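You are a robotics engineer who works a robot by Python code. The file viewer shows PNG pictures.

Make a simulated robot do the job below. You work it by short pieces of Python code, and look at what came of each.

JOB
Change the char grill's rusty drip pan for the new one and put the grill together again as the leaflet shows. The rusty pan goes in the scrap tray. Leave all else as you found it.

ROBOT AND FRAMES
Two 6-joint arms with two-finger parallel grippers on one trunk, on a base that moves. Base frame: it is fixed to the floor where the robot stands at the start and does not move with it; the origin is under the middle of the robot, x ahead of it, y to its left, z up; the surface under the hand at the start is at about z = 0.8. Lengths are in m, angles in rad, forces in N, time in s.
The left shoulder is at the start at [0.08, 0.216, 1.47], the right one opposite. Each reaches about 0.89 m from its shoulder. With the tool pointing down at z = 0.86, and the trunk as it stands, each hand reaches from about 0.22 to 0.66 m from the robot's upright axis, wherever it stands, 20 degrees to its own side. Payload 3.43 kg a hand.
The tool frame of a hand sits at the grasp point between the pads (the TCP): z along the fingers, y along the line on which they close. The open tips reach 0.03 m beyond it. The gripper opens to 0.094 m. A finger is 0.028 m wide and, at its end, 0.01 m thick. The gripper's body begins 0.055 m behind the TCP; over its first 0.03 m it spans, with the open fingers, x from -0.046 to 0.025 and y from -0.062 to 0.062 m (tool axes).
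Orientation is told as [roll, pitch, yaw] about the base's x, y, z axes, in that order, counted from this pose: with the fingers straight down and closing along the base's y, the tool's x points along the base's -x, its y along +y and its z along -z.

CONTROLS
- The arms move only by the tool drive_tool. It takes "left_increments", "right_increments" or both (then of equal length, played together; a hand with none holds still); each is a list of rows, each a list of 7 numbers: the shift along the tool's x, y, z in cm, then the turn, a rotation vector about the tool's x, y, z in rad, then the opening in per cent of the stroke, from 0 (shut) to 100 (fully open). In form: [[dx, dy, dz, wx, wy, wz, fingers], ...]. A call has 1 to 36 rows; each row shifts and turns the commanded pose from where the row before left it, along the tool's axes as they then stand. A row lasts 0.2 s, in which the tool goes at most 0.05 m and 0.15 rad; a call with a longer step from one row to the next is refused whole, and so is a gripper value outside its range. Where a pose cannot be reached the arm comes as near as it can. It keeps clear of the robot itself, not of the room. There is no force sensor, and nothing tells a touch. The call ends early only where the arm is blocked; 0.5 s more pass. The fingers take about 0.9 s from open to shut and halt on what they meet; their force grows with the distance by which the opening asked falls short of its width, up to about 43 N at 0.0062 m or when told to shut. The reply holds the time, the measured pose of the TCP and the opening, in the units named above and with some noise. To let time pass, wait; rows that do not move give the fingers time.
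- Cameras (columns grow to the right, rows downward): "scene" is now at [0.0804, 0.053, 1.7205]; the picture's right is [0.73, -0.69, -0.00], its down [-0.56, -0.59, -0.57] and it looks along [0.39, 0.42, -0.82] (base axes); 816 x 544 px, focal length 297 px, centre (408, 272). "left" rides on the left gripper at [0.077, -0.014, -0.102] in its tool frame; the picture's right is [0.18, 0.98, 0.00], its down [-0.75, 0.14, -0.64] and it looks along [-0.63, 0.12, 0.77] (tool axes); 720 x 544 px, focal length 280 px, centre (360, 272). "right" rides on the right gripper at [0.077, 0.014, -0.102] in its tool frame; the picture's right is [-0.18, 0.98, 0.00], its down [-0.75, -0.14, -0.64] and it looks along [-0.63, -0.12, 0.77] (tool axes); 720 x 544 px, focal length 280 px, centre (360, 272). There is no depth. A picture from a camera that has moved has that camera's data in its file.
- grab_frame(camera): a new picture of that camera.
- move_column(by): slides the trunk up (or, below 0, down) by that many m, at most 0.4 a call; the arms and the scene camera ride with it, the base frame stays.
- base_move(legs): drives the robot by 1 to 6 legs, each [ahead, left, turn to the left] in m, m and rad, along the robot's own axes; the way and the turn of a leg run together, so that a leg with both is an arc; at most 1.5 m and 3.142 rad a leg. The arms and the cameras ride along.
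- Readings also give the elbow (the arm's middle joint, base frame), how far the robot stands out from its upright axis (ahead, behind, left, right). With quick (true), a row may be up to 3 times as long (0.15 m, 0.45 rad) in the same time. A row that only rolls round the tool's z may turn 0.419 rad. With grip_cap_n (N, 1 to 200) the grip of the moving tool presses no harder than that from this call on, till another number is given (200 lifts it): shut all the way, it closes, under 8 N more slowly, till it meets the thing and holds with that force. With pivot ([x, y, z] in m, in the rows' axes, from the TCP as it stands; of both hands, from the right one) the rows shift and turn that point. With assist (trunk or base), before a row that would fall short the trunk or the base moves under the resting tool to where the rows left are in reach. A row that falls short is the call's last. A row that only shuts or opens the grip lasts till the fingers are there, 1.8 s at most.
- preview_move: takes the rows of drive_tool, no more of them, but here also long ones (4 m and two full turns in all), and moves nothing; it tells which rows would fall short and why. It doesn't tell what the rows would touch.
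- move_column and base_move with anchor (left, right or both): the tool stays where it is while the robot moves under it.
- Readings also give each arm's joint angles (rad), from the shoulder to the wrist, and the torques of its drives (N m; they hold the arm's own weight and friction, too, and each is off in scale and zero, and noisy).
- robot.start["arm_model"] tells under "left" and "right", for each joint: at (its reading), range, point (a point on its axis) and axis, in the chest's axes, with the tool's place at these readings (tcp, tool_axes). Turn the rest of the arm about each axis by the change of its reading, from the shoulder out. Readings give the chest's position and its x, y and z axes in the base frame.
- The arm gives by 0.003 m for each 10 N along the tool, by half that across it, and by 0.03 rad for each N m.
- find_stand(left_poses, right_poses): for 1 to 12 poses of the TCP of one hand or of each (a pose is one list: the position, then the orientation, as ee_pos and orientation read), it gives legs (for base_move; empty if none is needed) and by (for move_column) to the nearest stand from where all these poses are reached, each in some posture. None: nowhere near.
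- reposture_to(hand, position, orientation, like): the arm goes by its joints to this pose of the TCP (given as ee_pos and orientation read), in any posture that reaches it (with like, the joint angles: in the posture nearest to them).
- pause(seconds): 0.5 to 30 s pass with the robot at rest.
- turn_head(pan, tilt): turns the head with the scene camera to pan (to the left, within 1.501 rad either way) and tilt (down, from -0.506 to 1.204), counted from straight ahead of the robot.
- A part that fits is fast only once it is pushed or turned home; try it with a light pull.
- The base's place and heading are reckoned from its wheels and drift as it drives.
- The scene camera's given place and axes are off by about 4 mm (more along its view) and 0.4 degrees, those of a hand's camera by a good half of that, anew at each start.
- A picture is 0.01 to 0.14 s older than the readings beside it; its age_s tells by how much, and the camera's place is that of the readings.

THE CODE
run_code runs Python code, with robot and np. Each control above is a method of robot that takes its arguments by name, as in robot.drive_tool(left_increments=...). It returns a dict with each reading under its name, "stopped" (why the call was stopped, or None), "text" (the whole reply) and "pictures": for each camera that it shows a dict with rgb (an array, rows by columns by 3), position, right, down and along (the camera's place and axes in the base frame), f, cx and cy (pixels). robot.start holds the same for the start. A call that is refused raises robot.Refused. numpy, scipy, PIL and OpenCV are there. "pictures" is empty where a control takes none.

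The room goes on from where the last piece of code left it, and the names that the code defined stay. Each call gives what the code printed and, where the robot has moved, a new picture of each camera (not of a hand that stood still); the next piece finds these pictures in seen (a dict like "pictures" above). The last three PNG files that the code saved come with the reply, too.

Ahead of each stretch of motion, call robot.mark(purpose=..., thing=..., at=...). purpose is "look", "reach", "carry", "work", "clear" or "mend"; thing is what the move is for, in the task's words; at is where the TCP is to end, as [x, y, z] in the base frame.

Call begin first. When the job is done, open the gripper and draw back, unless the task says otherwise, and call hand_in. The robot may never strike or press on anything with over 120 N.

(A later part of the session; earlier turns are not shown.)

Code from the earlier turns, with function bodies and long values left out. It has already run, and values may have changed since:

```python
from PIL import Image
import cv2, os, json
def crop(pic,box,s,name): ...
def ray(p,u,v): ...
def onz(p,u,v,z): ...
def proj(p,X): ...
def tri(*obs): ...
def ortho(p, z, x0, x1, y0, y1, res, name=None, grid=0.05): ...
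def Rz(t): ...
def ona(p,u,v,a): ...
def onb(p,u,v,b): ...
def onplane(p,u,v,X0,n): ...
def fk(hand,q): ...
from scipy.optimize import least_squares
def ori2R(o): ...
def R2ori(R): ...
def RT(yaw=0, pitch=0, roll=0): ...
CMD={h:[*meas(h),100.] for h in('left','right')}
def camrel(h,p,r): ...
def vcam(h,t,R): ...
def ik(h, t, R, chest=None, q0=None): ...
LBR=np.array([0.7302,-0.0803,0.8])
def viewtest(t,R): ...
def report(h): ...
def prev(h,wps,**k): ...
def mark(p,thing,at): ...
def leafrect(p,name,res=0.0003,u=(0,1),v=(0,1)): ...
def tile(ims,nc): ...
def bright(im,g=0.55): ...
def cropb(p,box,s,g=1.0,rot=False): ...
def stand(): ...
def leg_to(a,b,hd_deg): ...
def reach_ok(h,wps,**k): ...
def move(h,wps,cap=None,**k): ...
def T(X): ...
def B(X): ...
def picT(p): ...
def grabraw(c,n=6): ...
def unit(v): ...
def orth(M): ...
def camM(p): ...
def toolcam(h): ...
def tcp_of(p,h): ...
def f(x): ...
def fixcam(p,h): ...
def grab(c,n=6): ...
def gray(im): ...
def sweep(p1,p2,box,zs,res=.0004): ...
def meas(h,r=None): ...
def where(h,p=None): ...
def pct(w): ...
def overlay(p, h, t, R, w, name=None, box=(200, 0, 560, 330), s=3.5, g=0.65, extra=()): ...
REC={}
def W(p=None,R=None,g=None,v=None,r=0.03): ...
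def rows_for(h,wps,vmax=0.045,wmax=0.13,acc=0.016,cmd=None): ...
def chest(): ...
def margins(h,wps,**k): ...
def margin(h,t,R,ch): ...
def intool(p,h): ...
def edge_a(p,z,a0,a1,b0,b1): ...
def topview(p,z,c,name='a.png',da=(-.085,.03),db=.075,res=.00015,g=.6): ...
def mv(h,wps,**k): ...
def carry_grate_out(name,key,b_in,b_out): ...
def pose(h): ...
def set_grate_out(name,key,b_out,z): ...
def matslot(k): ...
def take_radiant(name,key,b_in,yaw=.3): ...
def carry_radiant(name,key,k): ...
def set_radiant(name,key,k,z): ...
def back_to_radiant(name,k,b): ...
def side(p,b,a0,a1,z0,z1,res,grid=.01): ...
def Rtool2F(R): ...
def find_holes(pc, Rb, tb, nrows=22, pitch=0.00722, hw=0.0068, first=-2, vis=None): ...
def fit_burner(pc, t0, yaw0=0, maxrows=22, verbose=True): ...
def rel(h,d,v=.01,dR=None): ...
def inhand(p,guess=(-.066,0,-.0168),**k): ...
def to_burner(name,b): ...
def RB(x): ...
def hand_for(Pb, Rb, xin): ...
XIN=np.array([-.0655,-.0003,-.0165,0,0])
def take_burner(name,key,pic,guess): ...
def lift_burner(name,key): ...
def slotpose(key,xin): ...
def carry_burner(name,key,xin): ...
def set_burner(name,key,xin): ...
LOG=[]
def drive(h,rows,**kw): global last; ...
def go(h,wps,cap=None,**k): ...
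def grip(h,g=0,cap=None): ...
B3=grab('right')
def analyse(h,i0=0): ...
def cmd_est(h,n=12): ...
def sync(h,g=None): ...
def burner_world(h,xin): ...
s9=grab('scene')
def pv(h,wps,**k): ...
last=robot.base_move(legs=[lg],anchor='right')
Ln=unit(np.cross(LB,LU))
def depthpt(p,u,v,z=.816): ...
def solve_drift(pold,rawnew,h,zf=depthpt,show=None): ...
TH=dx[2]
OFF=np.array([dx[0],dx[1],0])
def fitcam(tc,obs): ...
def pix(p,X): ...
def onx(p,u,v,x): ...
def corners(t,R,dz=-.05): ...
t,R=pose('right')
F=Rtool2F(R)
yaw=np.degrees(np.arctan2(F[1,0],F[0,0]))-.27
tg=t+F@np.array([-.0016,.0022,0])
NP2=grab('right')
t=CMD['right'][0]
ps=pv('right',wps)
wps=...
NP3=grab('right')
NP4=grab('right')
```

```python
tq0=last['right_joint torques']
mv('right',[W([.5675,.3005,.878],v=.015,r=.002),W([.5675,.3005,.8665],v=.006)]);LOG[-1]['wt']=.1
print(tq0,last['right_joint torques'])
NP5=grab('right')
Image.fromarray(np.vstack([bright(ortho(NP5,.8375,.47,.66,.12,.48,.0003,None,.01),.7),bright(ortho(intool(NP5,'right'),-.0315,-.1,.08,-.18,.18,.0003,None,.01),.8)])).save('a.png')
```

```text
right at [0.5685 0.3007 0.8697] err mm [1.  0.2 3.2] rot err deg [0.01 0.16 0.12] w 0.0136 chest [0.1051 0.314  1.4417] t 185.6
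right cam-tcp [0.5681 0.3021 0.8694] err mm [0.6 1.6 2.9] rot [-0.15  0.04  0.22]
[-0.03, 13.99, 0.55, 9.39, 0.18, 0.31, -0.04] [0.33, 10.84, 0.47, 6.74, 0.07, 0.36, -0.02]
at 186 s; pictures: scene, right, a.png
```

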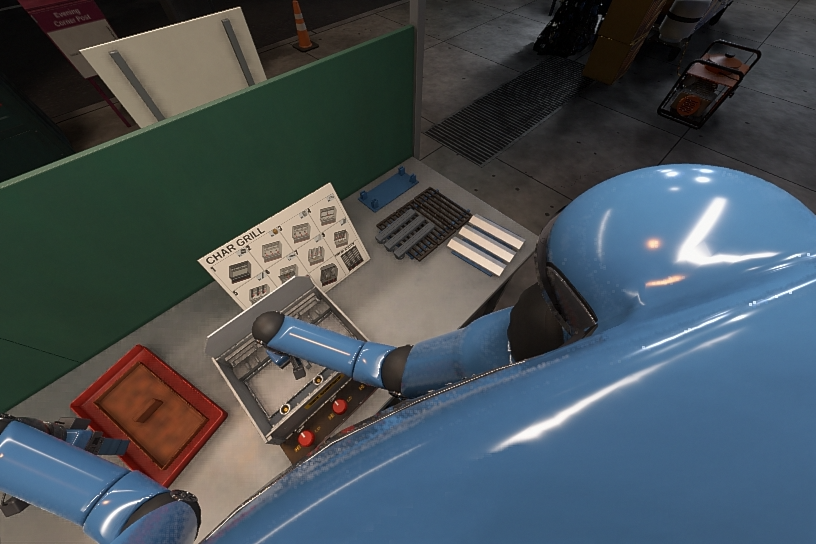

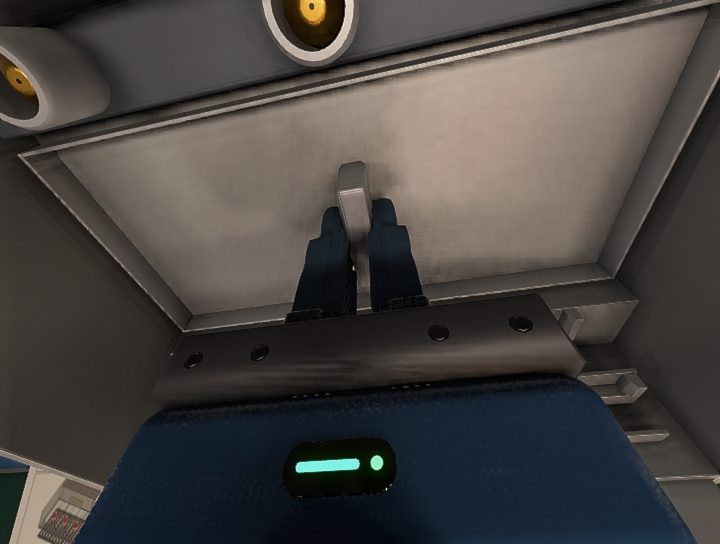

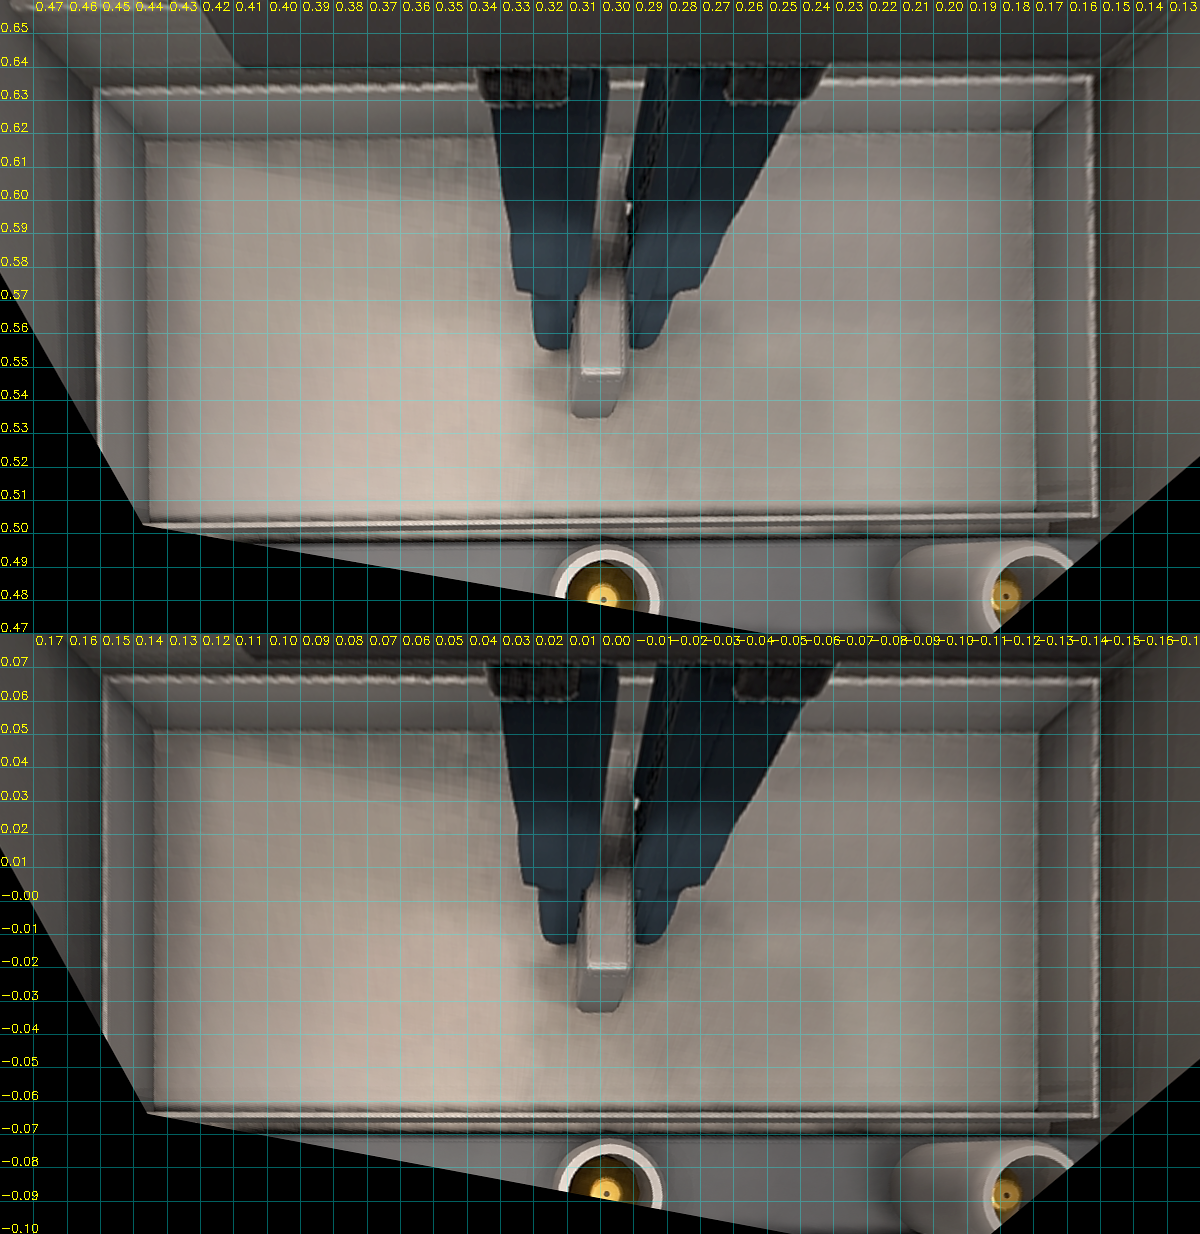

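```python
mark('clear','new drip pan',[.5675,.3005,.97])
grip('right',pct(.038));NP6=grab('right')
Image.fromarray(bright(ortho(NP6,.8375,.47,.66,.12,.48,.0003,None,.01),.7)).save('a.png')
sync('right');t=CMD['right'][0]
mark('reach','left burner',[.659,-.231,.854])
wps=[W([t[0],t[1],.95],r=.02),W([.565,.25,.985],RT(0,3),r=.03),W([.565,.09,.984],RT(-5,5),r=.04),W([.63,-.15,.925],RT(-75,2))]
margins('right',wps);mv('right',wps)
A2=grab('right')
lg=leg_to(.107,.02,34);print(lg)
last=robot.base_move(legs=[lg],anchor='right');print(last['stopped'],last['right_joint angles'],stand())
A3raw=grabraw('right');A3=fixcam(picT(A3raw),'right');print(A2['tcp'],A3['tcp'])
Image.fromarray(np.hstack([bright(A2['rgb'],.7),bright(A3['rgb'],.7)])).save('b.png')
```

```text
right at [0.5686 0.3006 0.8661] err mm [ 1.1  0.1 -0.4] rot err deg [0.01 0.16 0.12] w 0.0374 chest [0.105  0.3137 1.4415] t 186.6
stretch 0.065 wrist [0.41 0.32 0.22 0.16 0.12 0.09 0.09 0.09 0.1  0.12 0.14 0.16 0.18 0.21 0.24 0.28 0.31 0.36 0.39 0.4 ]
right at [ 0.6292 -0.1523  0.9274] err mm [-0.8 -2.3  2.4] rot err deg [-0.01 -0.   -0.08] w 0.0374 chest [0.1053 0.3136 1.4416] t 191.0
right cam-tcp [ 0.6293 -0.1506  0.9267] err mm [-0.7 -0.6  1.7] rot [-0.   -0.08 -0.12]
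[-0.06349280438295787, -0.2923400003355273, 0.7708516372348332]
None [0.688, -0.038, 0.0, 1.895, -0.03, -1.838, 1.197] [ 0.1057  0.0185 32.0604]
[ 0.6293 -0.1506  0.9267] [ 0.625  -0.1726  0.9258]
at 197 s; pictures: scene, right, left, a.png, b.png
```

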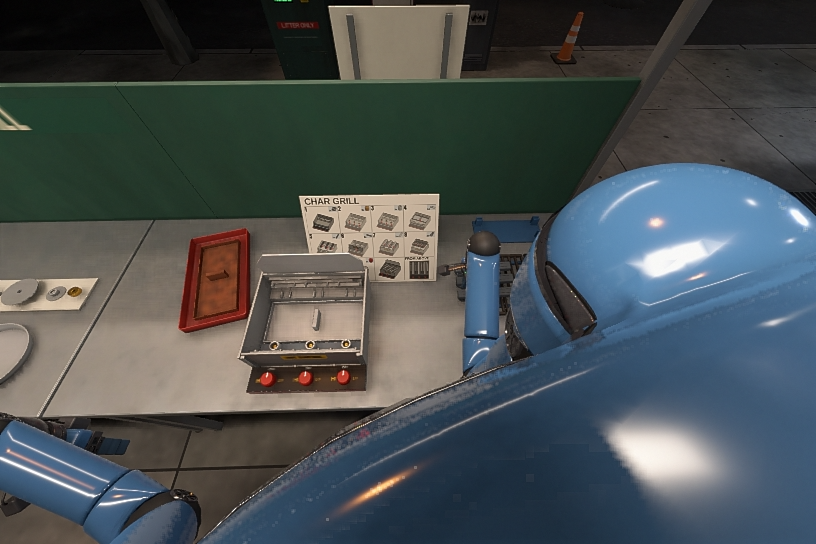

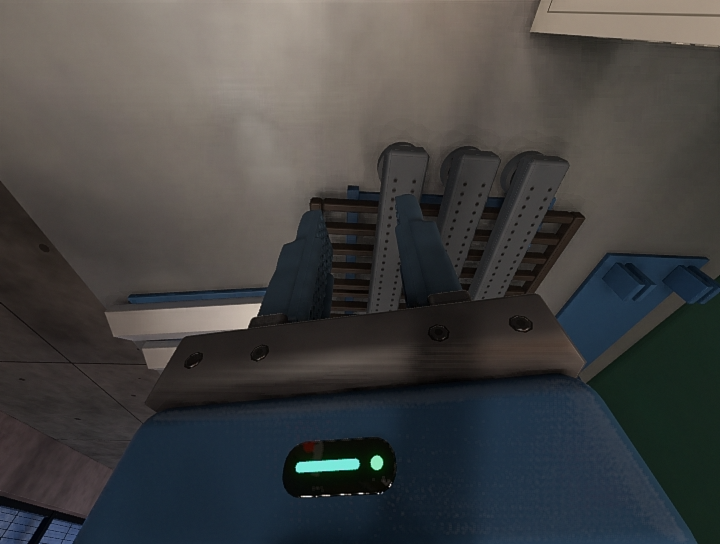

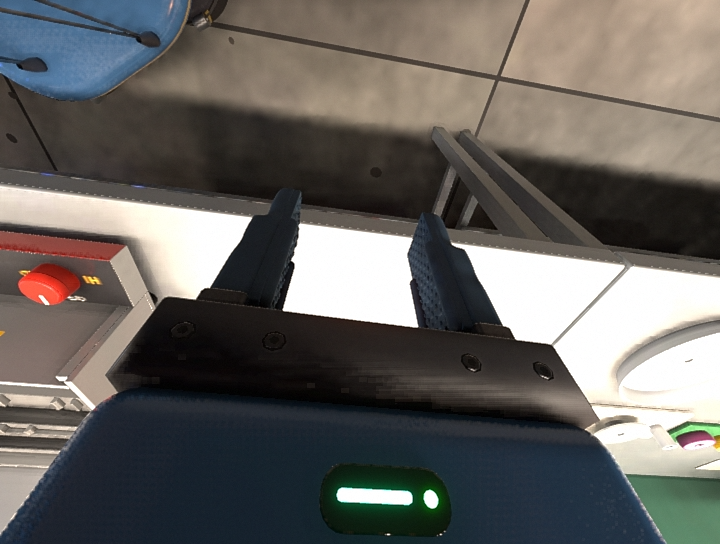

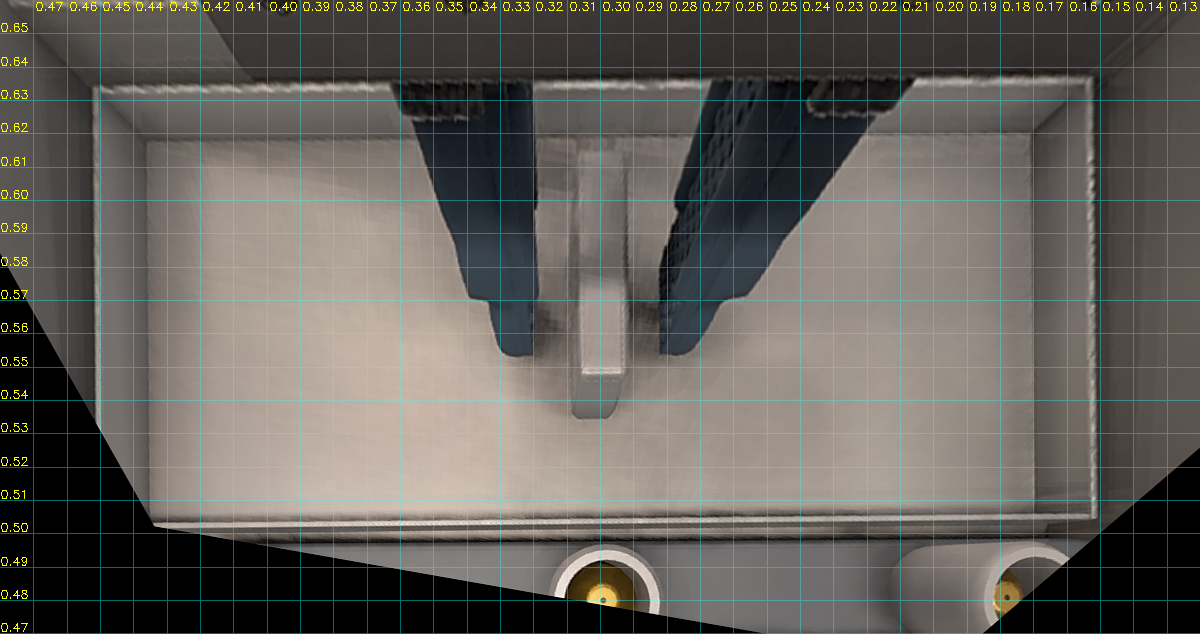

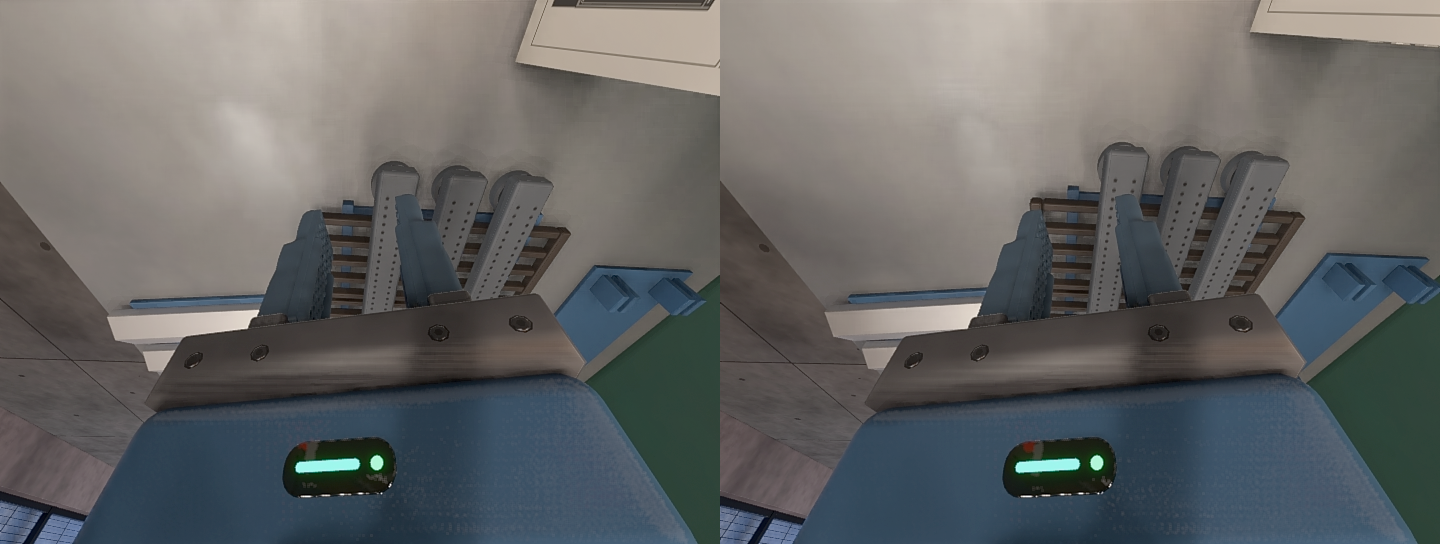

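```python
sraw=grabraw('scene',8)
def drift_scene(pold,new):
    m=np.zeros((544,816),np.uint8);cv2.fillPoly(m,[np.array([(0,225),(300,222),(300,195),(447,195),(447,290),(380,290),(380,400),(0,400)])],255)
    g0=cv2.cvtColor(pold['rgb'],cv2.COLOR_RGB2GRAY);g1=cv2.cvtColor(new['rgb'],cv2.COLOR_RGB2GRAY)
    p0=cv2.goodFeaturesToTrack(g0,250,.02,4,mask=m);p1,st,er=cv2.calcOpticalFlowPyrLK(g0,g1,p0,None,winSize=(13,13),maxLevel=3)
    pb,st2,_=cv2.calcOpticalFlowPyrLK(g1,g0,p1,None,winSize=(13,13),maxLevel=3);ok=(st[:,0]==1)&(np.linalg.norm(pb-p0,axis=2)[:,0]<.3)
    X=[];U=[]
    for a,b in zip(p0[ok,0]+.5,p1[ok,0]+.5):
        x=onz(pold,*a,.81);y=onplane(pold,*a,LBR,Ln);g=onz(pold,*a,.88)
        if .35<g[0]<.8 and .13<g[1]<.48: x=g
        elif y[2]>.8 and -.08<y[1]<.338: x=y
        X.append(x);U.append(b)
    X=np.array(X);U=np.array(U)
    def f(x): return (proj(new,X@Rz(x[2]).T+np.array([x[0],x[1],x[3]]))-U).ravel()
    s=least_squares(f,[OFF[0],OFF[1],TH,0],loss='soft_l1',f_scale=1);s=least_squares(f,s.x,loss='cauchy',f_scale=.3)
    print(len(X),s.x,np.degrees(s.x[2]),np.median(abs(s.fun)).round(2));return s.x
dx=drift_scene(s9,sraw)
TH=dx[2];OFF=np.array([dx[0],dx[1],0]);A3=fixcam(picT(A3raw),'right');print(stand(),chest(),A3['tcp'])
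LOG0={'right':len(LOG),'left':len(LOG)}
def fitw(p,x0):
    return fit_burner(p,x0[:3],np.degrees(x0[3]))
b3w=fit_burner(REC['b3_rel'],[.659,-.168,.8345],-90)
for a in(.7594,.7089):
    try: fit_burner(A3,[a,-.1677,.8345],-90)
    except Exception as e: print(e)
Image.fromarray(np.hstack([bright(ortho(p,.835,.58,.84,-.3,-.13,.0003,None,.01),.6) for p in(REC['b3_rel'],A3)])).save('a.png')
```

```text
192 [ 0.0076  0.0014  0.1975 -0.0002] 11.314927609598737 0.06
[ 0.1054  0.0172 33.032 ] (np.float64(0.1031338624579324), np.float64(0.015861812386229295), np.float64(1.4417), np.float64(0.5753992804584188)) [ 0.6278 -0.165   0.9258]
burner [ 0.6599 -0.1666  0.8341] yaw -89.89 pitch 4.48 n 32 rms 0.08
burner [ 0.7614 -0.174   0.8331] yaw -89.96 pitch 4.40 n 29 rms 0.08
burner [ 0.7109 -0.1665  0.8326] yaw -89.89 pitch 4.39 n 19 rms 0.08
at 197 s; pictures: a.png
```

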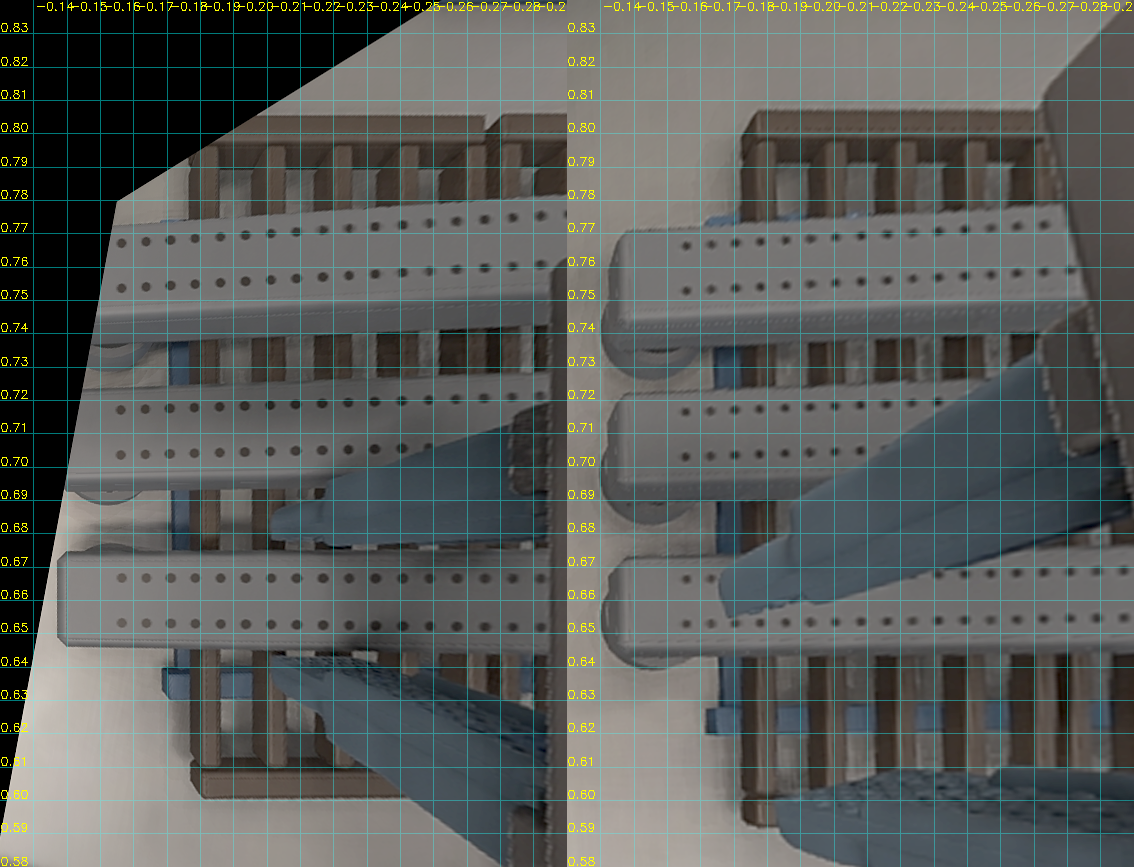

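```python
def fit_burner(pc,t0,yaw0=0,maxrows=22,verbose=True,pitch0=0):
    x=np.array([*t0,np.radians(yaw0),np.radians(pitch0)]);pitch=.00722;hw=.0068
    for it in range(4):
        h=find_holes(pc,RB(x),x[:3],maxrows)
        if it==0: h=h[h[:,0]<.06]
        yc=np.median(np.where(h[:,1]>np.mean(h[:,1]),h[:,1]-hw,h[:,1]+hw));h=h[abs(abs(h[:,1]-yc)-hw)<.002]
        pairs=np.array([v for v in np.sort(h[:,0]) if (abs(h[:,0]-v)<.001).sum()==2])
        if it==0:
            xsu=[pairs[0]]
            for v in pairs:
                if v-xsu[-1]>.004: xsu.append(v)
            pl=np.median(np.diff(xsu));x0=xsu[0]
            if x0>.0052: x0-=pl*round(x0/pl)
        else: x0=0;pl=pitch
        k=np.round((h[:,0]-x0)/pl);ok=(abs(h[:,0]-x0-k*pl)<.0018)&(k>=0)&(k<22);h=h[ok];k=k[ok]
        M=np.stack([k*pitch,np.sign(h[:,1]-yc)*hw,0*k],-1)
        s=least_squares(lambda x:np.r_[(proj(pc,M@RB(x).T+x[:3])-h[:,2:]).ravel(),(x[4]-np.radians(pitch0))*5],x,loss='soft_l1',f_scale=.3);x=s.x
    if verbose: print('burner',x[:3],'yaw %.2f pitch %.2f'%tuple(np.degrees(x[3:])),'n',len(h),'k0',int(k.min()),'rms %.2f'%np.sqrt(np.mean(s.fun**2)))
    return x
def hover_parked(name,key,Pb,wps0=()):
    t,R=hand_for(np.array(Pb),RB([0,0,0,-np.pi/2,np.radians(4.45)]),XIN)
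    mark('reach',name,t)
    wps=[*wps0,W(t+[0,0,.045],R,pct(.038),r=.015),W(t+[0,0,.026],v=.02)]
    margins('right',wps);mv('right',wps)
    p=grab('right');return p
def regrip_burner(name,key,p):
    x=take_burner(name,key+'r',p,(XIN[0]+.002,0,XIN[2]-.026))
    assert abs(x[1]+.066*x[3])<.0025 and abs(x[2]-XIN[2])<.0025
    grip('right',0);REC[key+'r_in']=grab('right');x=inhand(REC[key+'r_in'],(x[0],0,x[2]));assert .028<last['right_width']<.031
    return x
p=hover_parked('left burner','b3',[.6599,-.1662,.8341])
x3=regrip_burner('left burner','b3',p)
print(REC['b3_x'],REC['b3_pose'][0])
```

```text
stretch 0.161 wrist [0.18 0.2  0.24 0.26 0.3  0.33]
right at [ 0.659  -0.2312  0.8831] err mm [-1.2 -1.   1.5] rot err deg [ 0.15  0.17 -0.34] w 0.0374 chest [0.1039 0.0162 1.4418] t 198.8
right cam-tcp [ 0.66   -0.2308  0.8829] err mm [-0.2 -0.6  1.3] rot [ 0.18  0.18 -0.35]
burner [-0.0668 -0.0011 -0.044 ] yaw 0.34 pitch 0.10 n 41 k0 0 rms 0.06
right at [ 0.6595 -0.2317  0.8568] err mm [0.5 0.1 1.2] rot err deg [0.08 0.06 0.29] w 0.0374 chest [0.1043 0.016  1.4418] t 199.8
burner [-0.0659 -0.0012 -0.0164] yaw -0.26 pitch 0.11 n 32 k0 0 rms 0.07
right at [ 0.6592 -0.2316  0.8565] err mm [0.2 0.1 0.9] rot err deg [-0.09 -0.23  0.32] w 0.0295 chest [0.1042 0.0161 1.4418] t 200.5
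burner [-0.0662 -0.0002 -0.0162] yaw -0.16 pitch 0.07 n 32 k0 0 rms 0.08
[-0.0642 -0.0005 -0.0156  0.0001  0.0035] [0.5485 0.4026 0.8982]
at 201 s; pictures: scene, right
```

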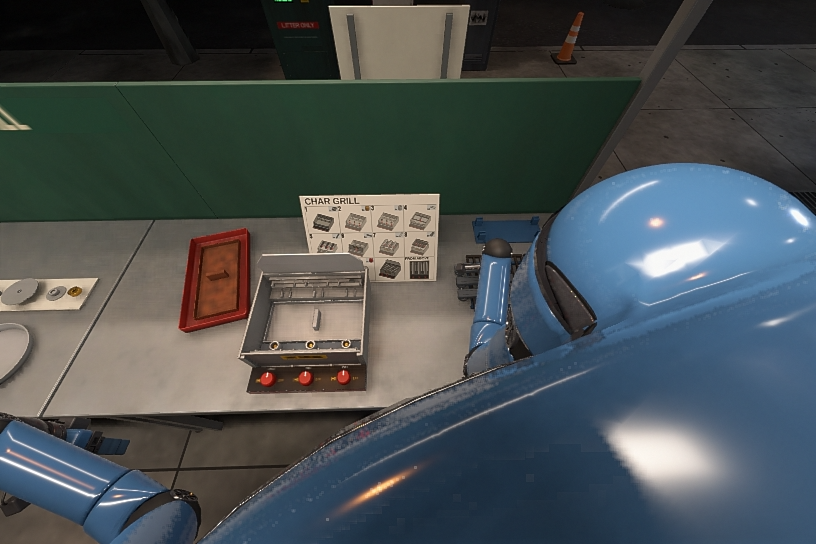

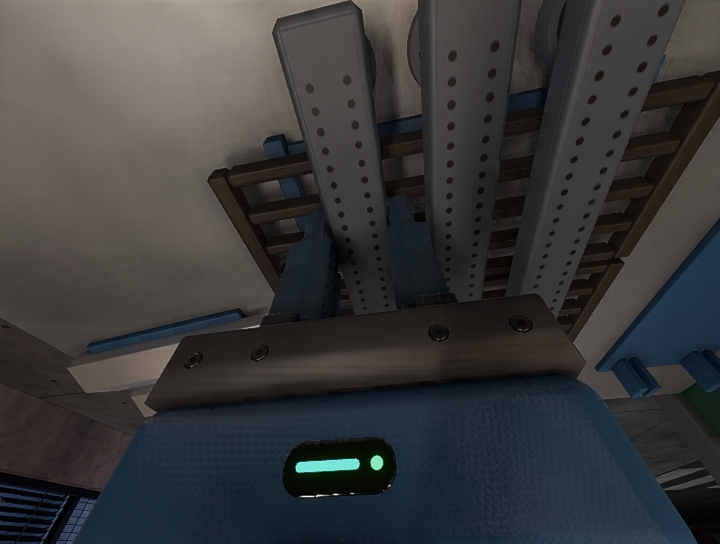

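```python
HOME={'b1':([.4870,.1987,.8827],.43),'b2':([.4858,.3007,.8825],.43),'b3':([.4848,.4020,.8823],.45)}
def home_pose(key,xin,d=(0,0,0),dyaw=0): return hand_for(np.array(HOME[key][0])+d,RB([0,0,0,np.radians(HOME[key][1]+dyaw),0]),xin)
def bring_burner(name,key,xin):
    sync('right');t=CMD['right'][0];th,Rh=home_pose(key,xin);mark('carry',name,th)
    wps=[W([t[0],t[1],.892],v=.02,r=.015),W([.60,-.06,.96],RT(-28,2,3),r=.06),W([.558,.09,.999],RT(0,0,13),r=.03),W([th[0],th[1],.996],RT(.4,0,9 if th[1]<.25 else 3),r=.015),W([th[0],th[1],.965],Rh,r=.01,v=.03),W([th[0],th[1],.94],v=.02)]
    margins('right',wps);mv('right',wps)
def circle(p,c,z=.866,R=.0113,search=.005):
    res=.0002;h=search+.016
    im=gray(ortho(p,z,c[0]-h,c[0]+h,c[1]-h,c[1]+h,res,None,0)).astype(np.float32)
    n=int(.0145/res);yy,xx=np.mgrid[-n:n+1,-n:n+1]*res;rr=np.hypot(xx,yy);best=None
    for R_ in np.arange(R-.0008,R+.0009,.0002):
        k=np.exp(-((rr-R_)/.0008)**2);k2=np.exp(-((rr-R_+.002)/.0006)**2)+np.exp(-((rr-R_-.002)/.0006)**2)
        k=(k/k.sum()-k2/k2.sum()).astype(np.float32);r=cv2.matchTemplate(im,k,cv2.TM_CCORR)
        i,j=np.unravel_index(np.argmax(r),r.shape)
        if best is None or r[i,j]>best[0]: best=(r[i,j],c[0]+h-(i+n)*res,c[1]+h-(j+n)*res,R_)
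    return np.array(best[1:3]),round(best[3],4),round(float(best[0]),1)
for n in('b3_pre','b3_in','b3_up'):
    p=REC[n];print(n,p['tcp'],circle(p,[.484,.301]));fit_burner(p,[.485,.402,p['tcp'][2]-.016])
print('B3',circle(B3,[.484,.301]),circle(B3,[.485,.2]))
bring_burner('left burner','b3',x3)
C3=grab('right');x3=inhand(C3);w=fit_burner(C3,[.485,.402,C3['tcp'][2]-.016]);print(circle(C3,[.484,.301]),circle(C3,[.485,.2]))
Image.fromarray(np.vstack([bright(ortho(p,.866,.45,.68,.15,.47,.0003,None,.01),.6) for p in(B3,C3)])).save('a.png')
```

```text
b3_pre [0.5493 0.4025 0.8971] (array([0.4838, 0.3016]), np.float64(0.0113), 70.3)
burner [0.485  0.4019 0.8815] yaw 0.44 pitch 0.06 n 32 k0 0 rms 0.07
b3_in [0.5483 0.4017 0.8978] (array([0.4828, 0.3002]), np.float64(0.0115), 68.0)
burner [0.484  0.4008 0.8825] yaw 0.33 pitch -0.06 n 32 k0 0 rms 0.07
b3_up [0.55   0.4023 0.9175] (array([0.4844, 0.3008]), np.float64(0.0113), 70.0)
burner [0.4857 0.4014 0.9022] yaw 0.40 pitch -0.09 n 32 k0 0 rms 0.07
B3 (array([0.4842, 0.3018]), np.float64(0.0113), 77.1) (array([0.4858, 0.202 ]), np.float64(0.0109), 23.2)
stretch 0.027 wrist [0.37 0.31 0.29 0.27 0.25 0.22 0.2  0.18 0.16 0.13 0.11 0.09 0.08 0.07 0.06 0.06 0.07 0.08 0.1  0.13 0.17 0.22 0.27 0.32 0.38 0.45 0.49]
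right at [0.5512 0.4019 0.9377] err mm [ 0.2 -1.1 -2.3] rot err deg [-0.23  0.21 -0.07] w 0.0295 chest [0.1025 0.0167 1.442 ] t 206.4
right cam-tcp [0.5529 0.4028 0.938 ] err mm [ 1.9 -0.1 -2. ] rot [-0.07  0.18 -0.18]
burner [-0.0662 -0.0003 -0.0163] yaw -0.14 pitch 0.09 n 32 k0 0 rms 0.07
burner [0.4867 0.402  0.922 ] yaw 0.29 pitch -0.16 n 32 k0 0 rms 0.07
(array([0.485 , 0.3008]), np.float64(0.0113), 78.2) (array([0.4866, 0.2002]), np.float64(0.0109), 24.4)
at 206 s; pictures: scene, right, a.png
```

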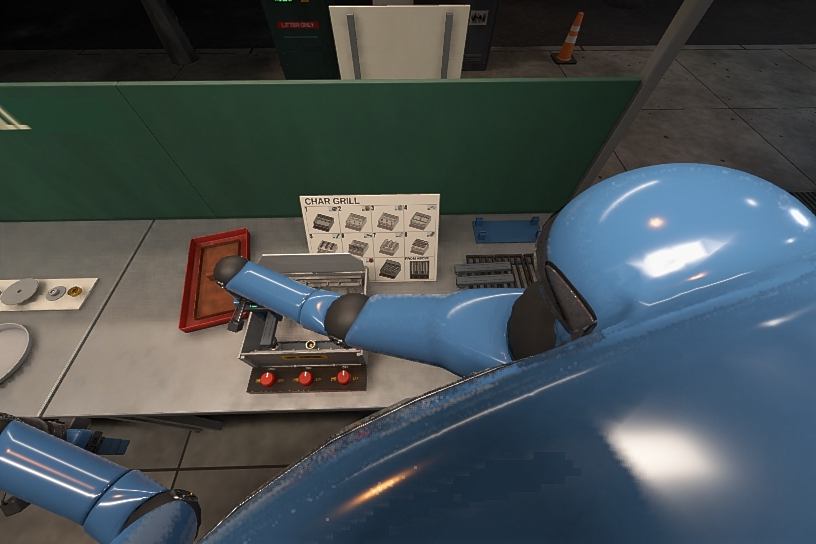

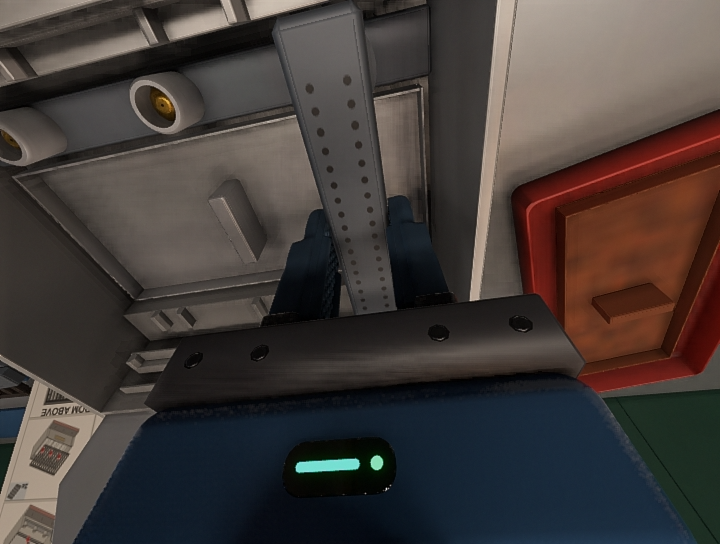

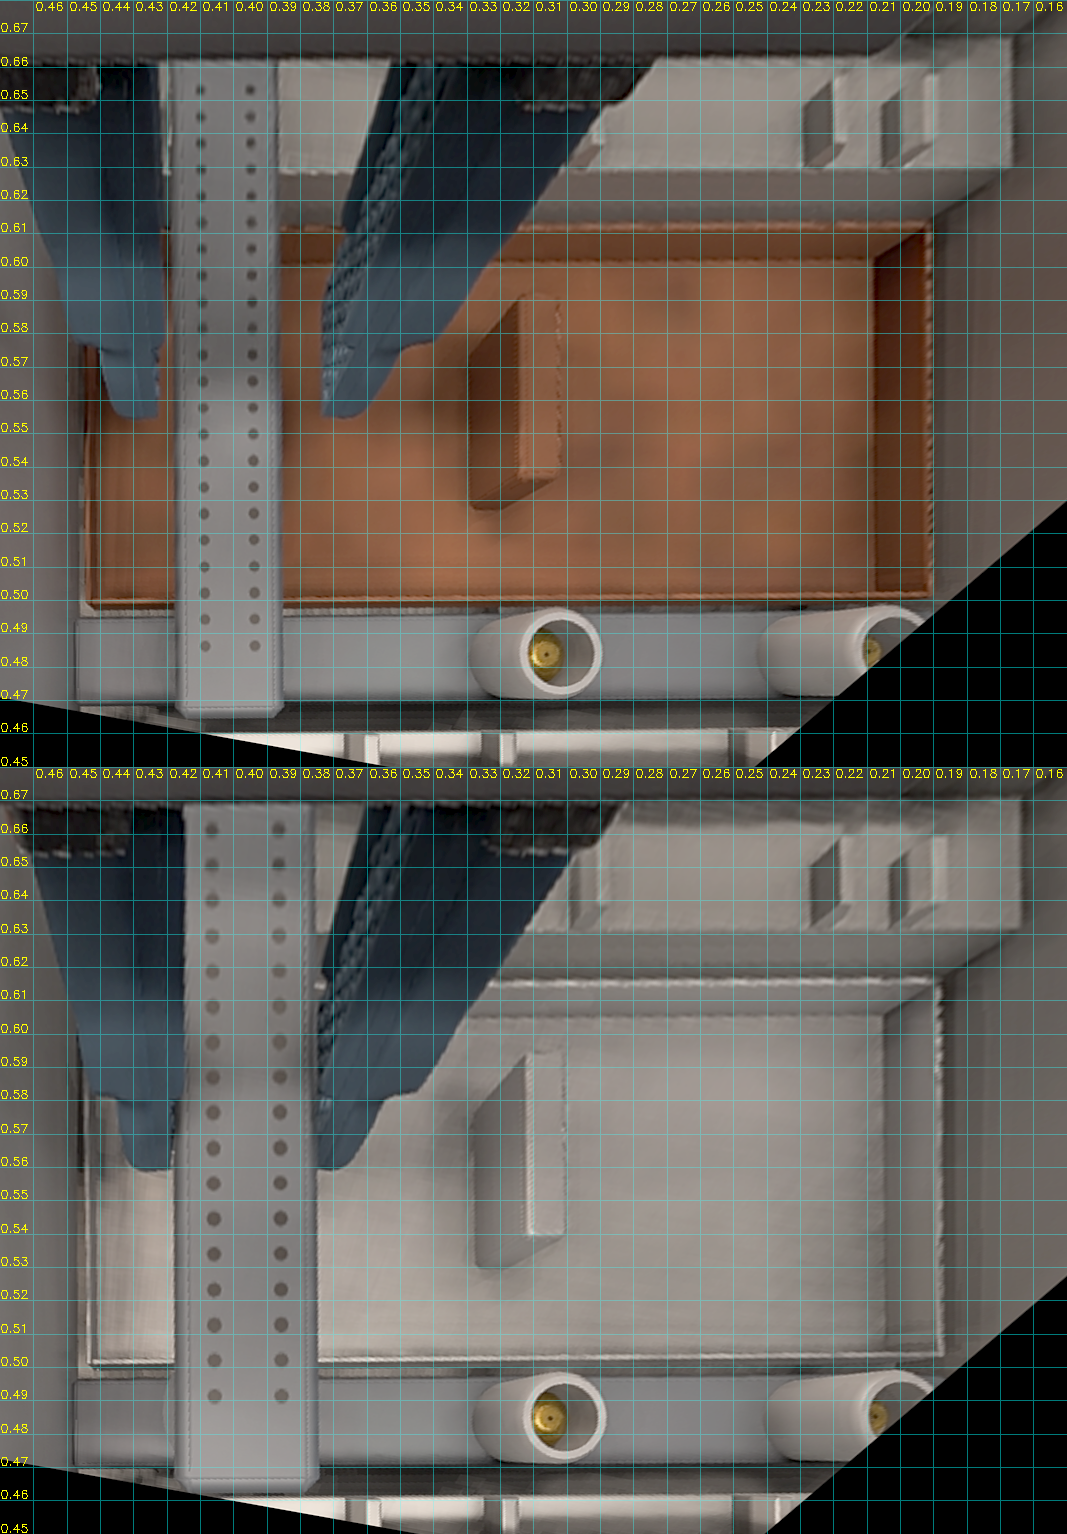

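```python
def state(key,ref,off):
    p=grab('right');x=inhand(p,verbose=False);w=fit_burner(p,[*HOME[key][0][:2],p['tcp'][2]-.016],verbose=False)
    r=ref(p);e=w[:2]-r-np.array(off)
    print('tcp',p['tcp'],'burner',w[:3],'yaw %.2f pitch %.2f'%tuple(np.degrees(w[3:])),'inhand',x[:3],np.degrees(x[3:]).round(2),'ERR mm',(e*1000).round(1),'tq',last['right_joint torques'])
    return p,x,w,e
refM=lambda p:circle(p,[.4845,.301])[0]
rel('right',[-.0005,-.0003,-.0255],v=.014,dR=Rz(np.radians(.1)))
p,x,w,e=state('b3',refM,(.0012,.1005))
```

```text
right at [0.5543 0.4028 0.9123] err mm [ 3.6  0.2 -0.8] rot err deg [-0.12  0.17 -0.15] w 0.0295 chest [0.1025 0.0167 1.442 ] t 207.5
tcp [0.5529 0.403  0.9135] burner [0.4867 0.4022 0.8975] yaw 0.28 pitch -0.13 inhand [-0.0662 -0.0003 -0.0163] [-0.15  0.09] ERR mm [ 2.  -0.3] tq [-0.03, 19.52, 0.55, 9.51, 0.1, 0.09, -0.03]
at 208 s; pictures: scene, right
```

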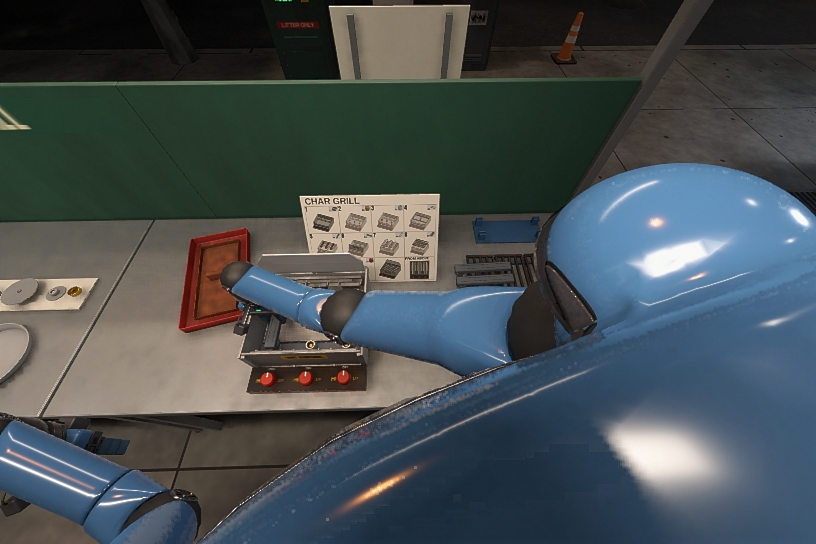

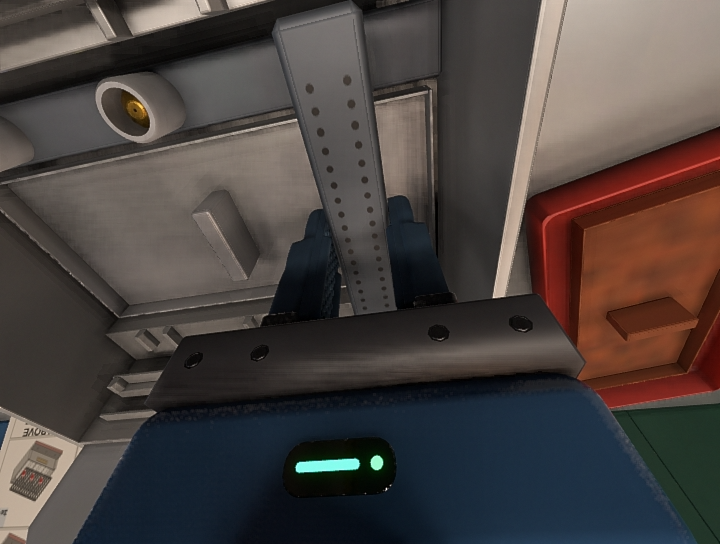

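```python
def ins(dxy,dz,dyaw=0):
    sync('right');t,R,g=CMD['right'];t1=t+[dxy[0],dxy[1],-.001];R1=Rz(np.radians(dyaw))@R
    move('right',[W(t1,R1,v=.003,r=.0005),W(t1+[0,0,dz+.001],v=.005)])
ins((-.002,.0002),-.010,.1)
p,x,w,e=state('b3',refM,(.0012,.1005))
```

```text
right at [0.5494 0.4024 0.9035] err mm [-0.1 -0.5  0.9] rot err deg [-0.08  0.13 -0.3 ] w 0.0295 chest [0.1026 0.0169 1.4419] t 208.6
tcp [0.5495 0.4032 0.9038] burner [0.4833 0.4023 0.8877] yaw 0.37 pitch -0.11 inhand [-0.0662 -0.0003 -0.0163] [-0.14  0.1 ] ERR mm [-1.8  0.6] tq [-0.47, 20.24, 0.41, 9.25, 0.16, 0.15, -0.05]
at 209 s; pictures: scene, right
```

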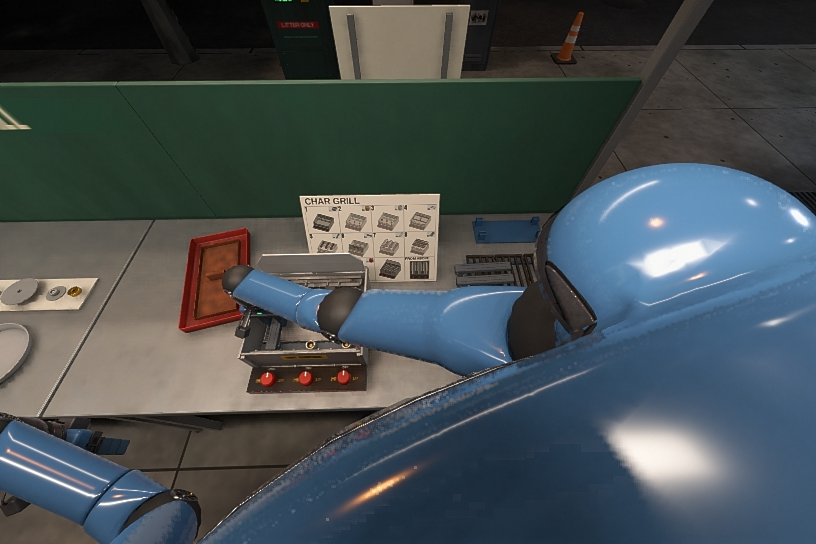

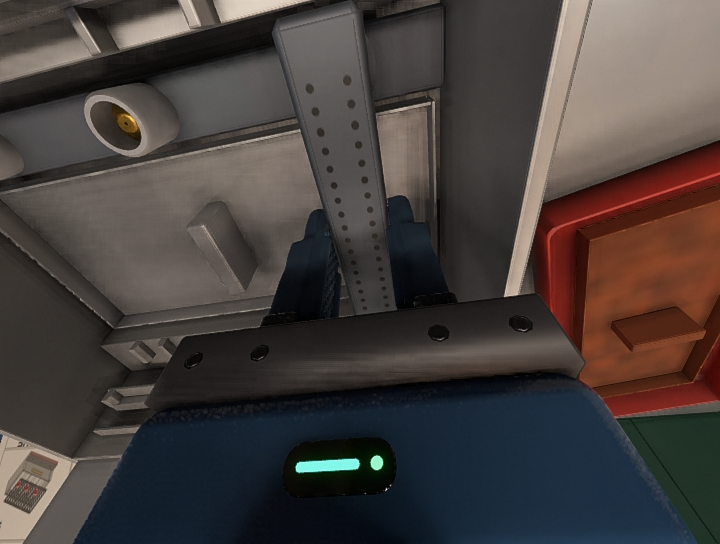

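```python
mark('work','left burner',[.551,.403,.8985])
rel('right',[.0012,-.0003,-.0075],v=.005);LOG[-1]['wt']=.1
p,x,w,e=state('b3',refM,(.0012,.1005))
```

```text
right at [0.5496 0.401  0.8986] err mm [-1.3 -1.5  3.2] rot err deg [ 0.32  0.04 -0.11] w 0.0295 chest [0.1028 0.0161 1.4414] t 209.4
tcp [0.551 0.402 0.899] burner [0.4849 0.4011 0.8827] yaw 0.39 pitch 0.08 inhand [-0.0662 -0.0003 -0.0163] [-0.14  0.14] ERR mm [-0.6  0.2] tq [-0.74, 15.7, 0.63, 7.03, 0.34, 0.02, -0.02]
at 209 s; pictures: scene, right
```

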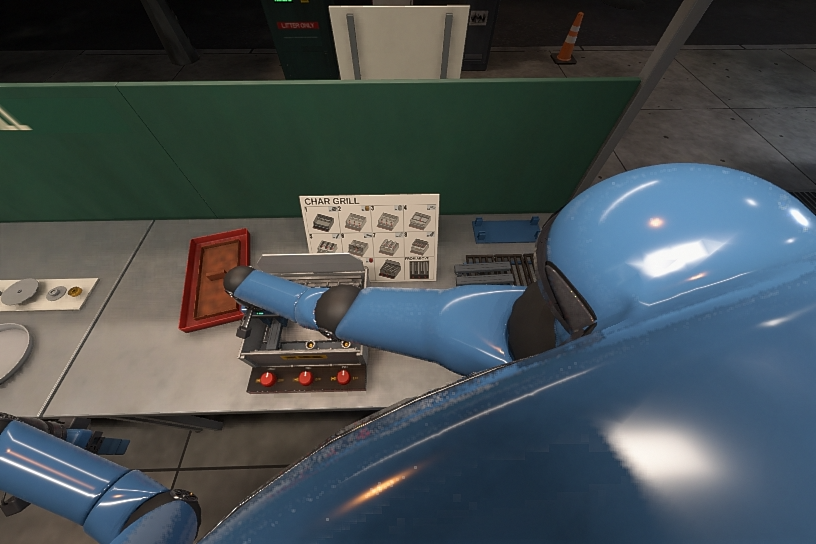

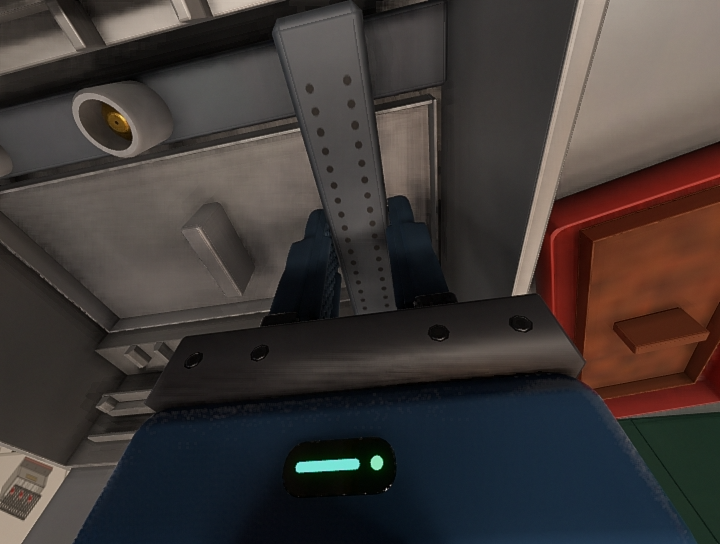

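```python
mark('clear','left burner',[.551,.403,.97])
grip('right',pct(.038));REC['b3_home']=p=grab('right');w3=fit_burner(p,[.485,.402,.8825]);print(w3[:2]-refM(p))
def out_of_grill():
    sync('right');t=CMD['right'][0]
    return [W([t[0],t[1],.978],r=.02),W([.556,.09,.984],RT(0,4,5),r=.04),W([.61,-.06,.955],RT(-28,3,3),r=.06)]
p=hover_parked('middle burner','b2',[.7098,-.1665,.8341],out_of_grill())
x2=regrip_burner('middle burner','b2',p)
for n in('b2_pre','b2_in','b2_up'):
    q=REC[n];c=circle(q,[.485,.2]);w=fit_burner(q,[.486,.301,q['tcp'][2]-.016],verbose=False);wl=fit_burner(q,[.485,.402,.8825],verbose=False);print(n,c,w[:2]-c[0],np.degrees(w[3]).round(2),wl[:3],np.degrees(wl[3]).round(2))
```

```text
right at [0.5502 0.4019 0.896 ] err mm [-0.8 -0.6  0.6] rot err deg [ 0.21  0.04 -0.11] w 0.0376 chest [0.103  0.0166 1.4412] t 210.5
burner [0.485  0.4016 0.8821] yaw 0.28 pitch 0.03 n 32 k0 0 rms 0.08
[0.0009 0.1002]
stretch 0.013 wrist [0.62 0.49 0.4  0.32 0.27 0.2  0.15 0.11 0.09 0.08 0.08 0.08 0.1  0.11 0.13 0.14 0.16 0.17 0.19 0.21 0.23 0.25 0.28 0.3  0.33 0.37]
right at [ 0.7102 -0.2326  0.8801] err mm [ 0.1 -2.  -1.5] rot err deg [-0.08  0.06  0.36] w 0.0376 chest [0.1038 0.0162 1.441 ] t 216.2
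right cam-tcp [ 0.7099 -0.2314  0.8801] err mm [-0.2 -0.9 -1.6] rot [-0.15 -0.02  0.23]
burner [-0.0685 -0.0006 -0.0415] yaw -0.23 pitch -0.05 n 41 k0 0 rms 0.06
right at [ 0.7092 -0.2301  0.8542] err mm [-0.3  0.9 -0.7] rot err deg [-0.02  0.17  0.29] w 0.0376 chest [0.1038 0.0161 1.4409] t 217.1
burner [-0.0651  0.0001 -0.0146] yaw -0.29 pitch -0.09 n 32 k0 0 rms 0.06
right at [ 0.7093 -0.2302  0.8543] err mm [-0.1  0.8 -0.6] rot err deg [-0.08  0.06  0.3 ] w 0.0298 chest [0.1037 0.0162 1.4409] t 217.9
burner [-0.0652 -0.0002 -0.0146] yaw -0.26 pitch -0.10 n 32 k0 0 rms 0.06
b2_pre (array([0.484 , 0.1998]), np.float64(0.0113), 60.3) [0.0011 0.1002] 0.44 [0.4843 0.4028 0.882 ] 0.43
b2_in (array([0.4856, 0.1996]), np.float64(0.0113), 60.2) [0.0013 0.1   ] 0.36 [0.4863 0.4028 0.8822] 0.34
b2_up (array([0.4846, 0.1992]), np.float64(0.0115), 63.4) [0.0004 0.1006] 0.33 [0.4852 0.4032 0.8827] 0.34
at 218 s; pictures: scene, right
```

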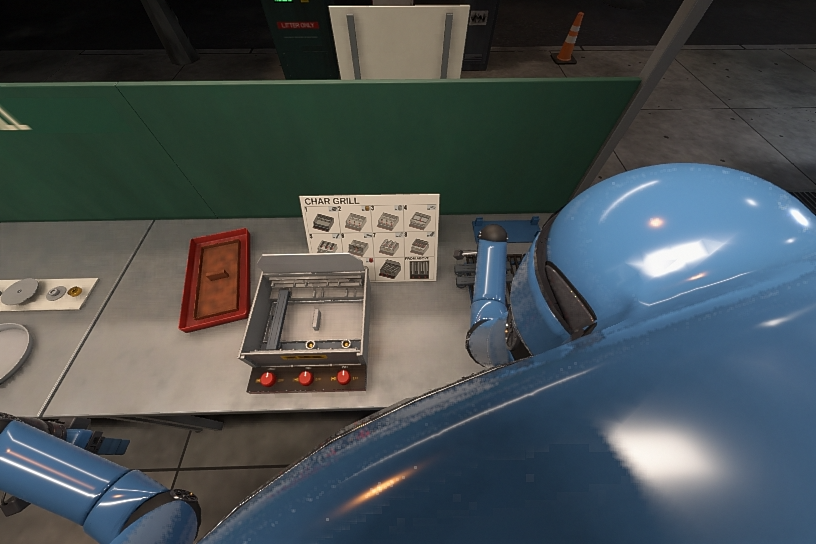

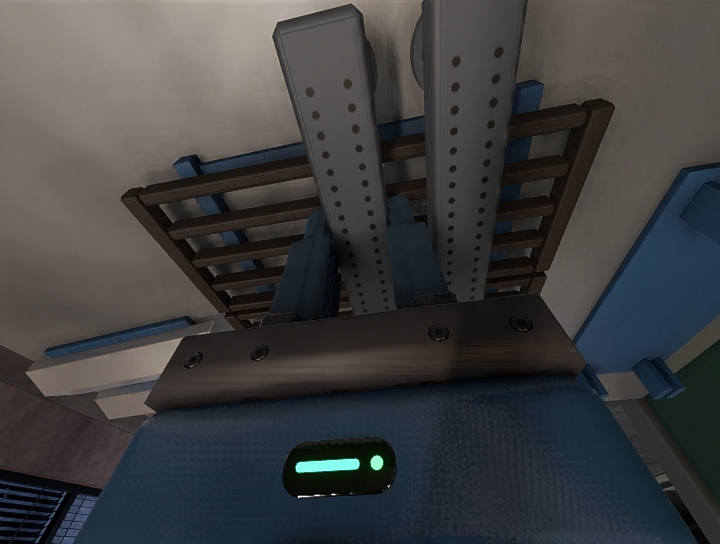

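```python
refR=lambda p:circle(p,[.485,.2])[0]
bring_burner('middle burner','b2',x2)
p,x,w,e=state('b2',refR,(.0012,.1002));wl=fit_burner(p,[.485,.402,.8825]);print(wl[:2]-w[:2])
```

```text
stretch 0.105 wrist [0.41 0.35 0.32 0.29 0.26 0.24 0.21 0.18 0.16 0.14 0.11 0.09 0.08 0.07 0.06 0.06 0.06 0.06 0.07 0.09 0.11 0.13 0.17 0.22 0.26]
right at [0.5515 0.2995 0.9403] err mm [ 0.5 -2.2  0.3] rot err deg [ 0.35 -0.24 -0.2 ] w 0.0298 chest [0.104  0.0165 1.441 ] t 223.5
right cam-tcp [0.5523 0.3002 0.9401] err mm [ 1.3 -1.4  0.1] rot [ 0.36 -0.24 -0.24]
tcp [0.5523 0.3002 0.9401] burner [0.4872 0.2996 0.925 ] yaw 0.21 pitch 0.29 inhand [-0.0652 -0.0002 -0.0147] [-0.24 -0.06] ERR mm [0.8 0.2] tq [-0.13, 14.69, 0.52, 9.96, 0.13, 0.17, -0.05]
burner [0.4852 0.4032 0.8827] yaw 0.39 pitch 0.04 n 44 k0 0 rms 0.09
[-0.0021  0.1036]
at 223 s; pictures: scene, right
```

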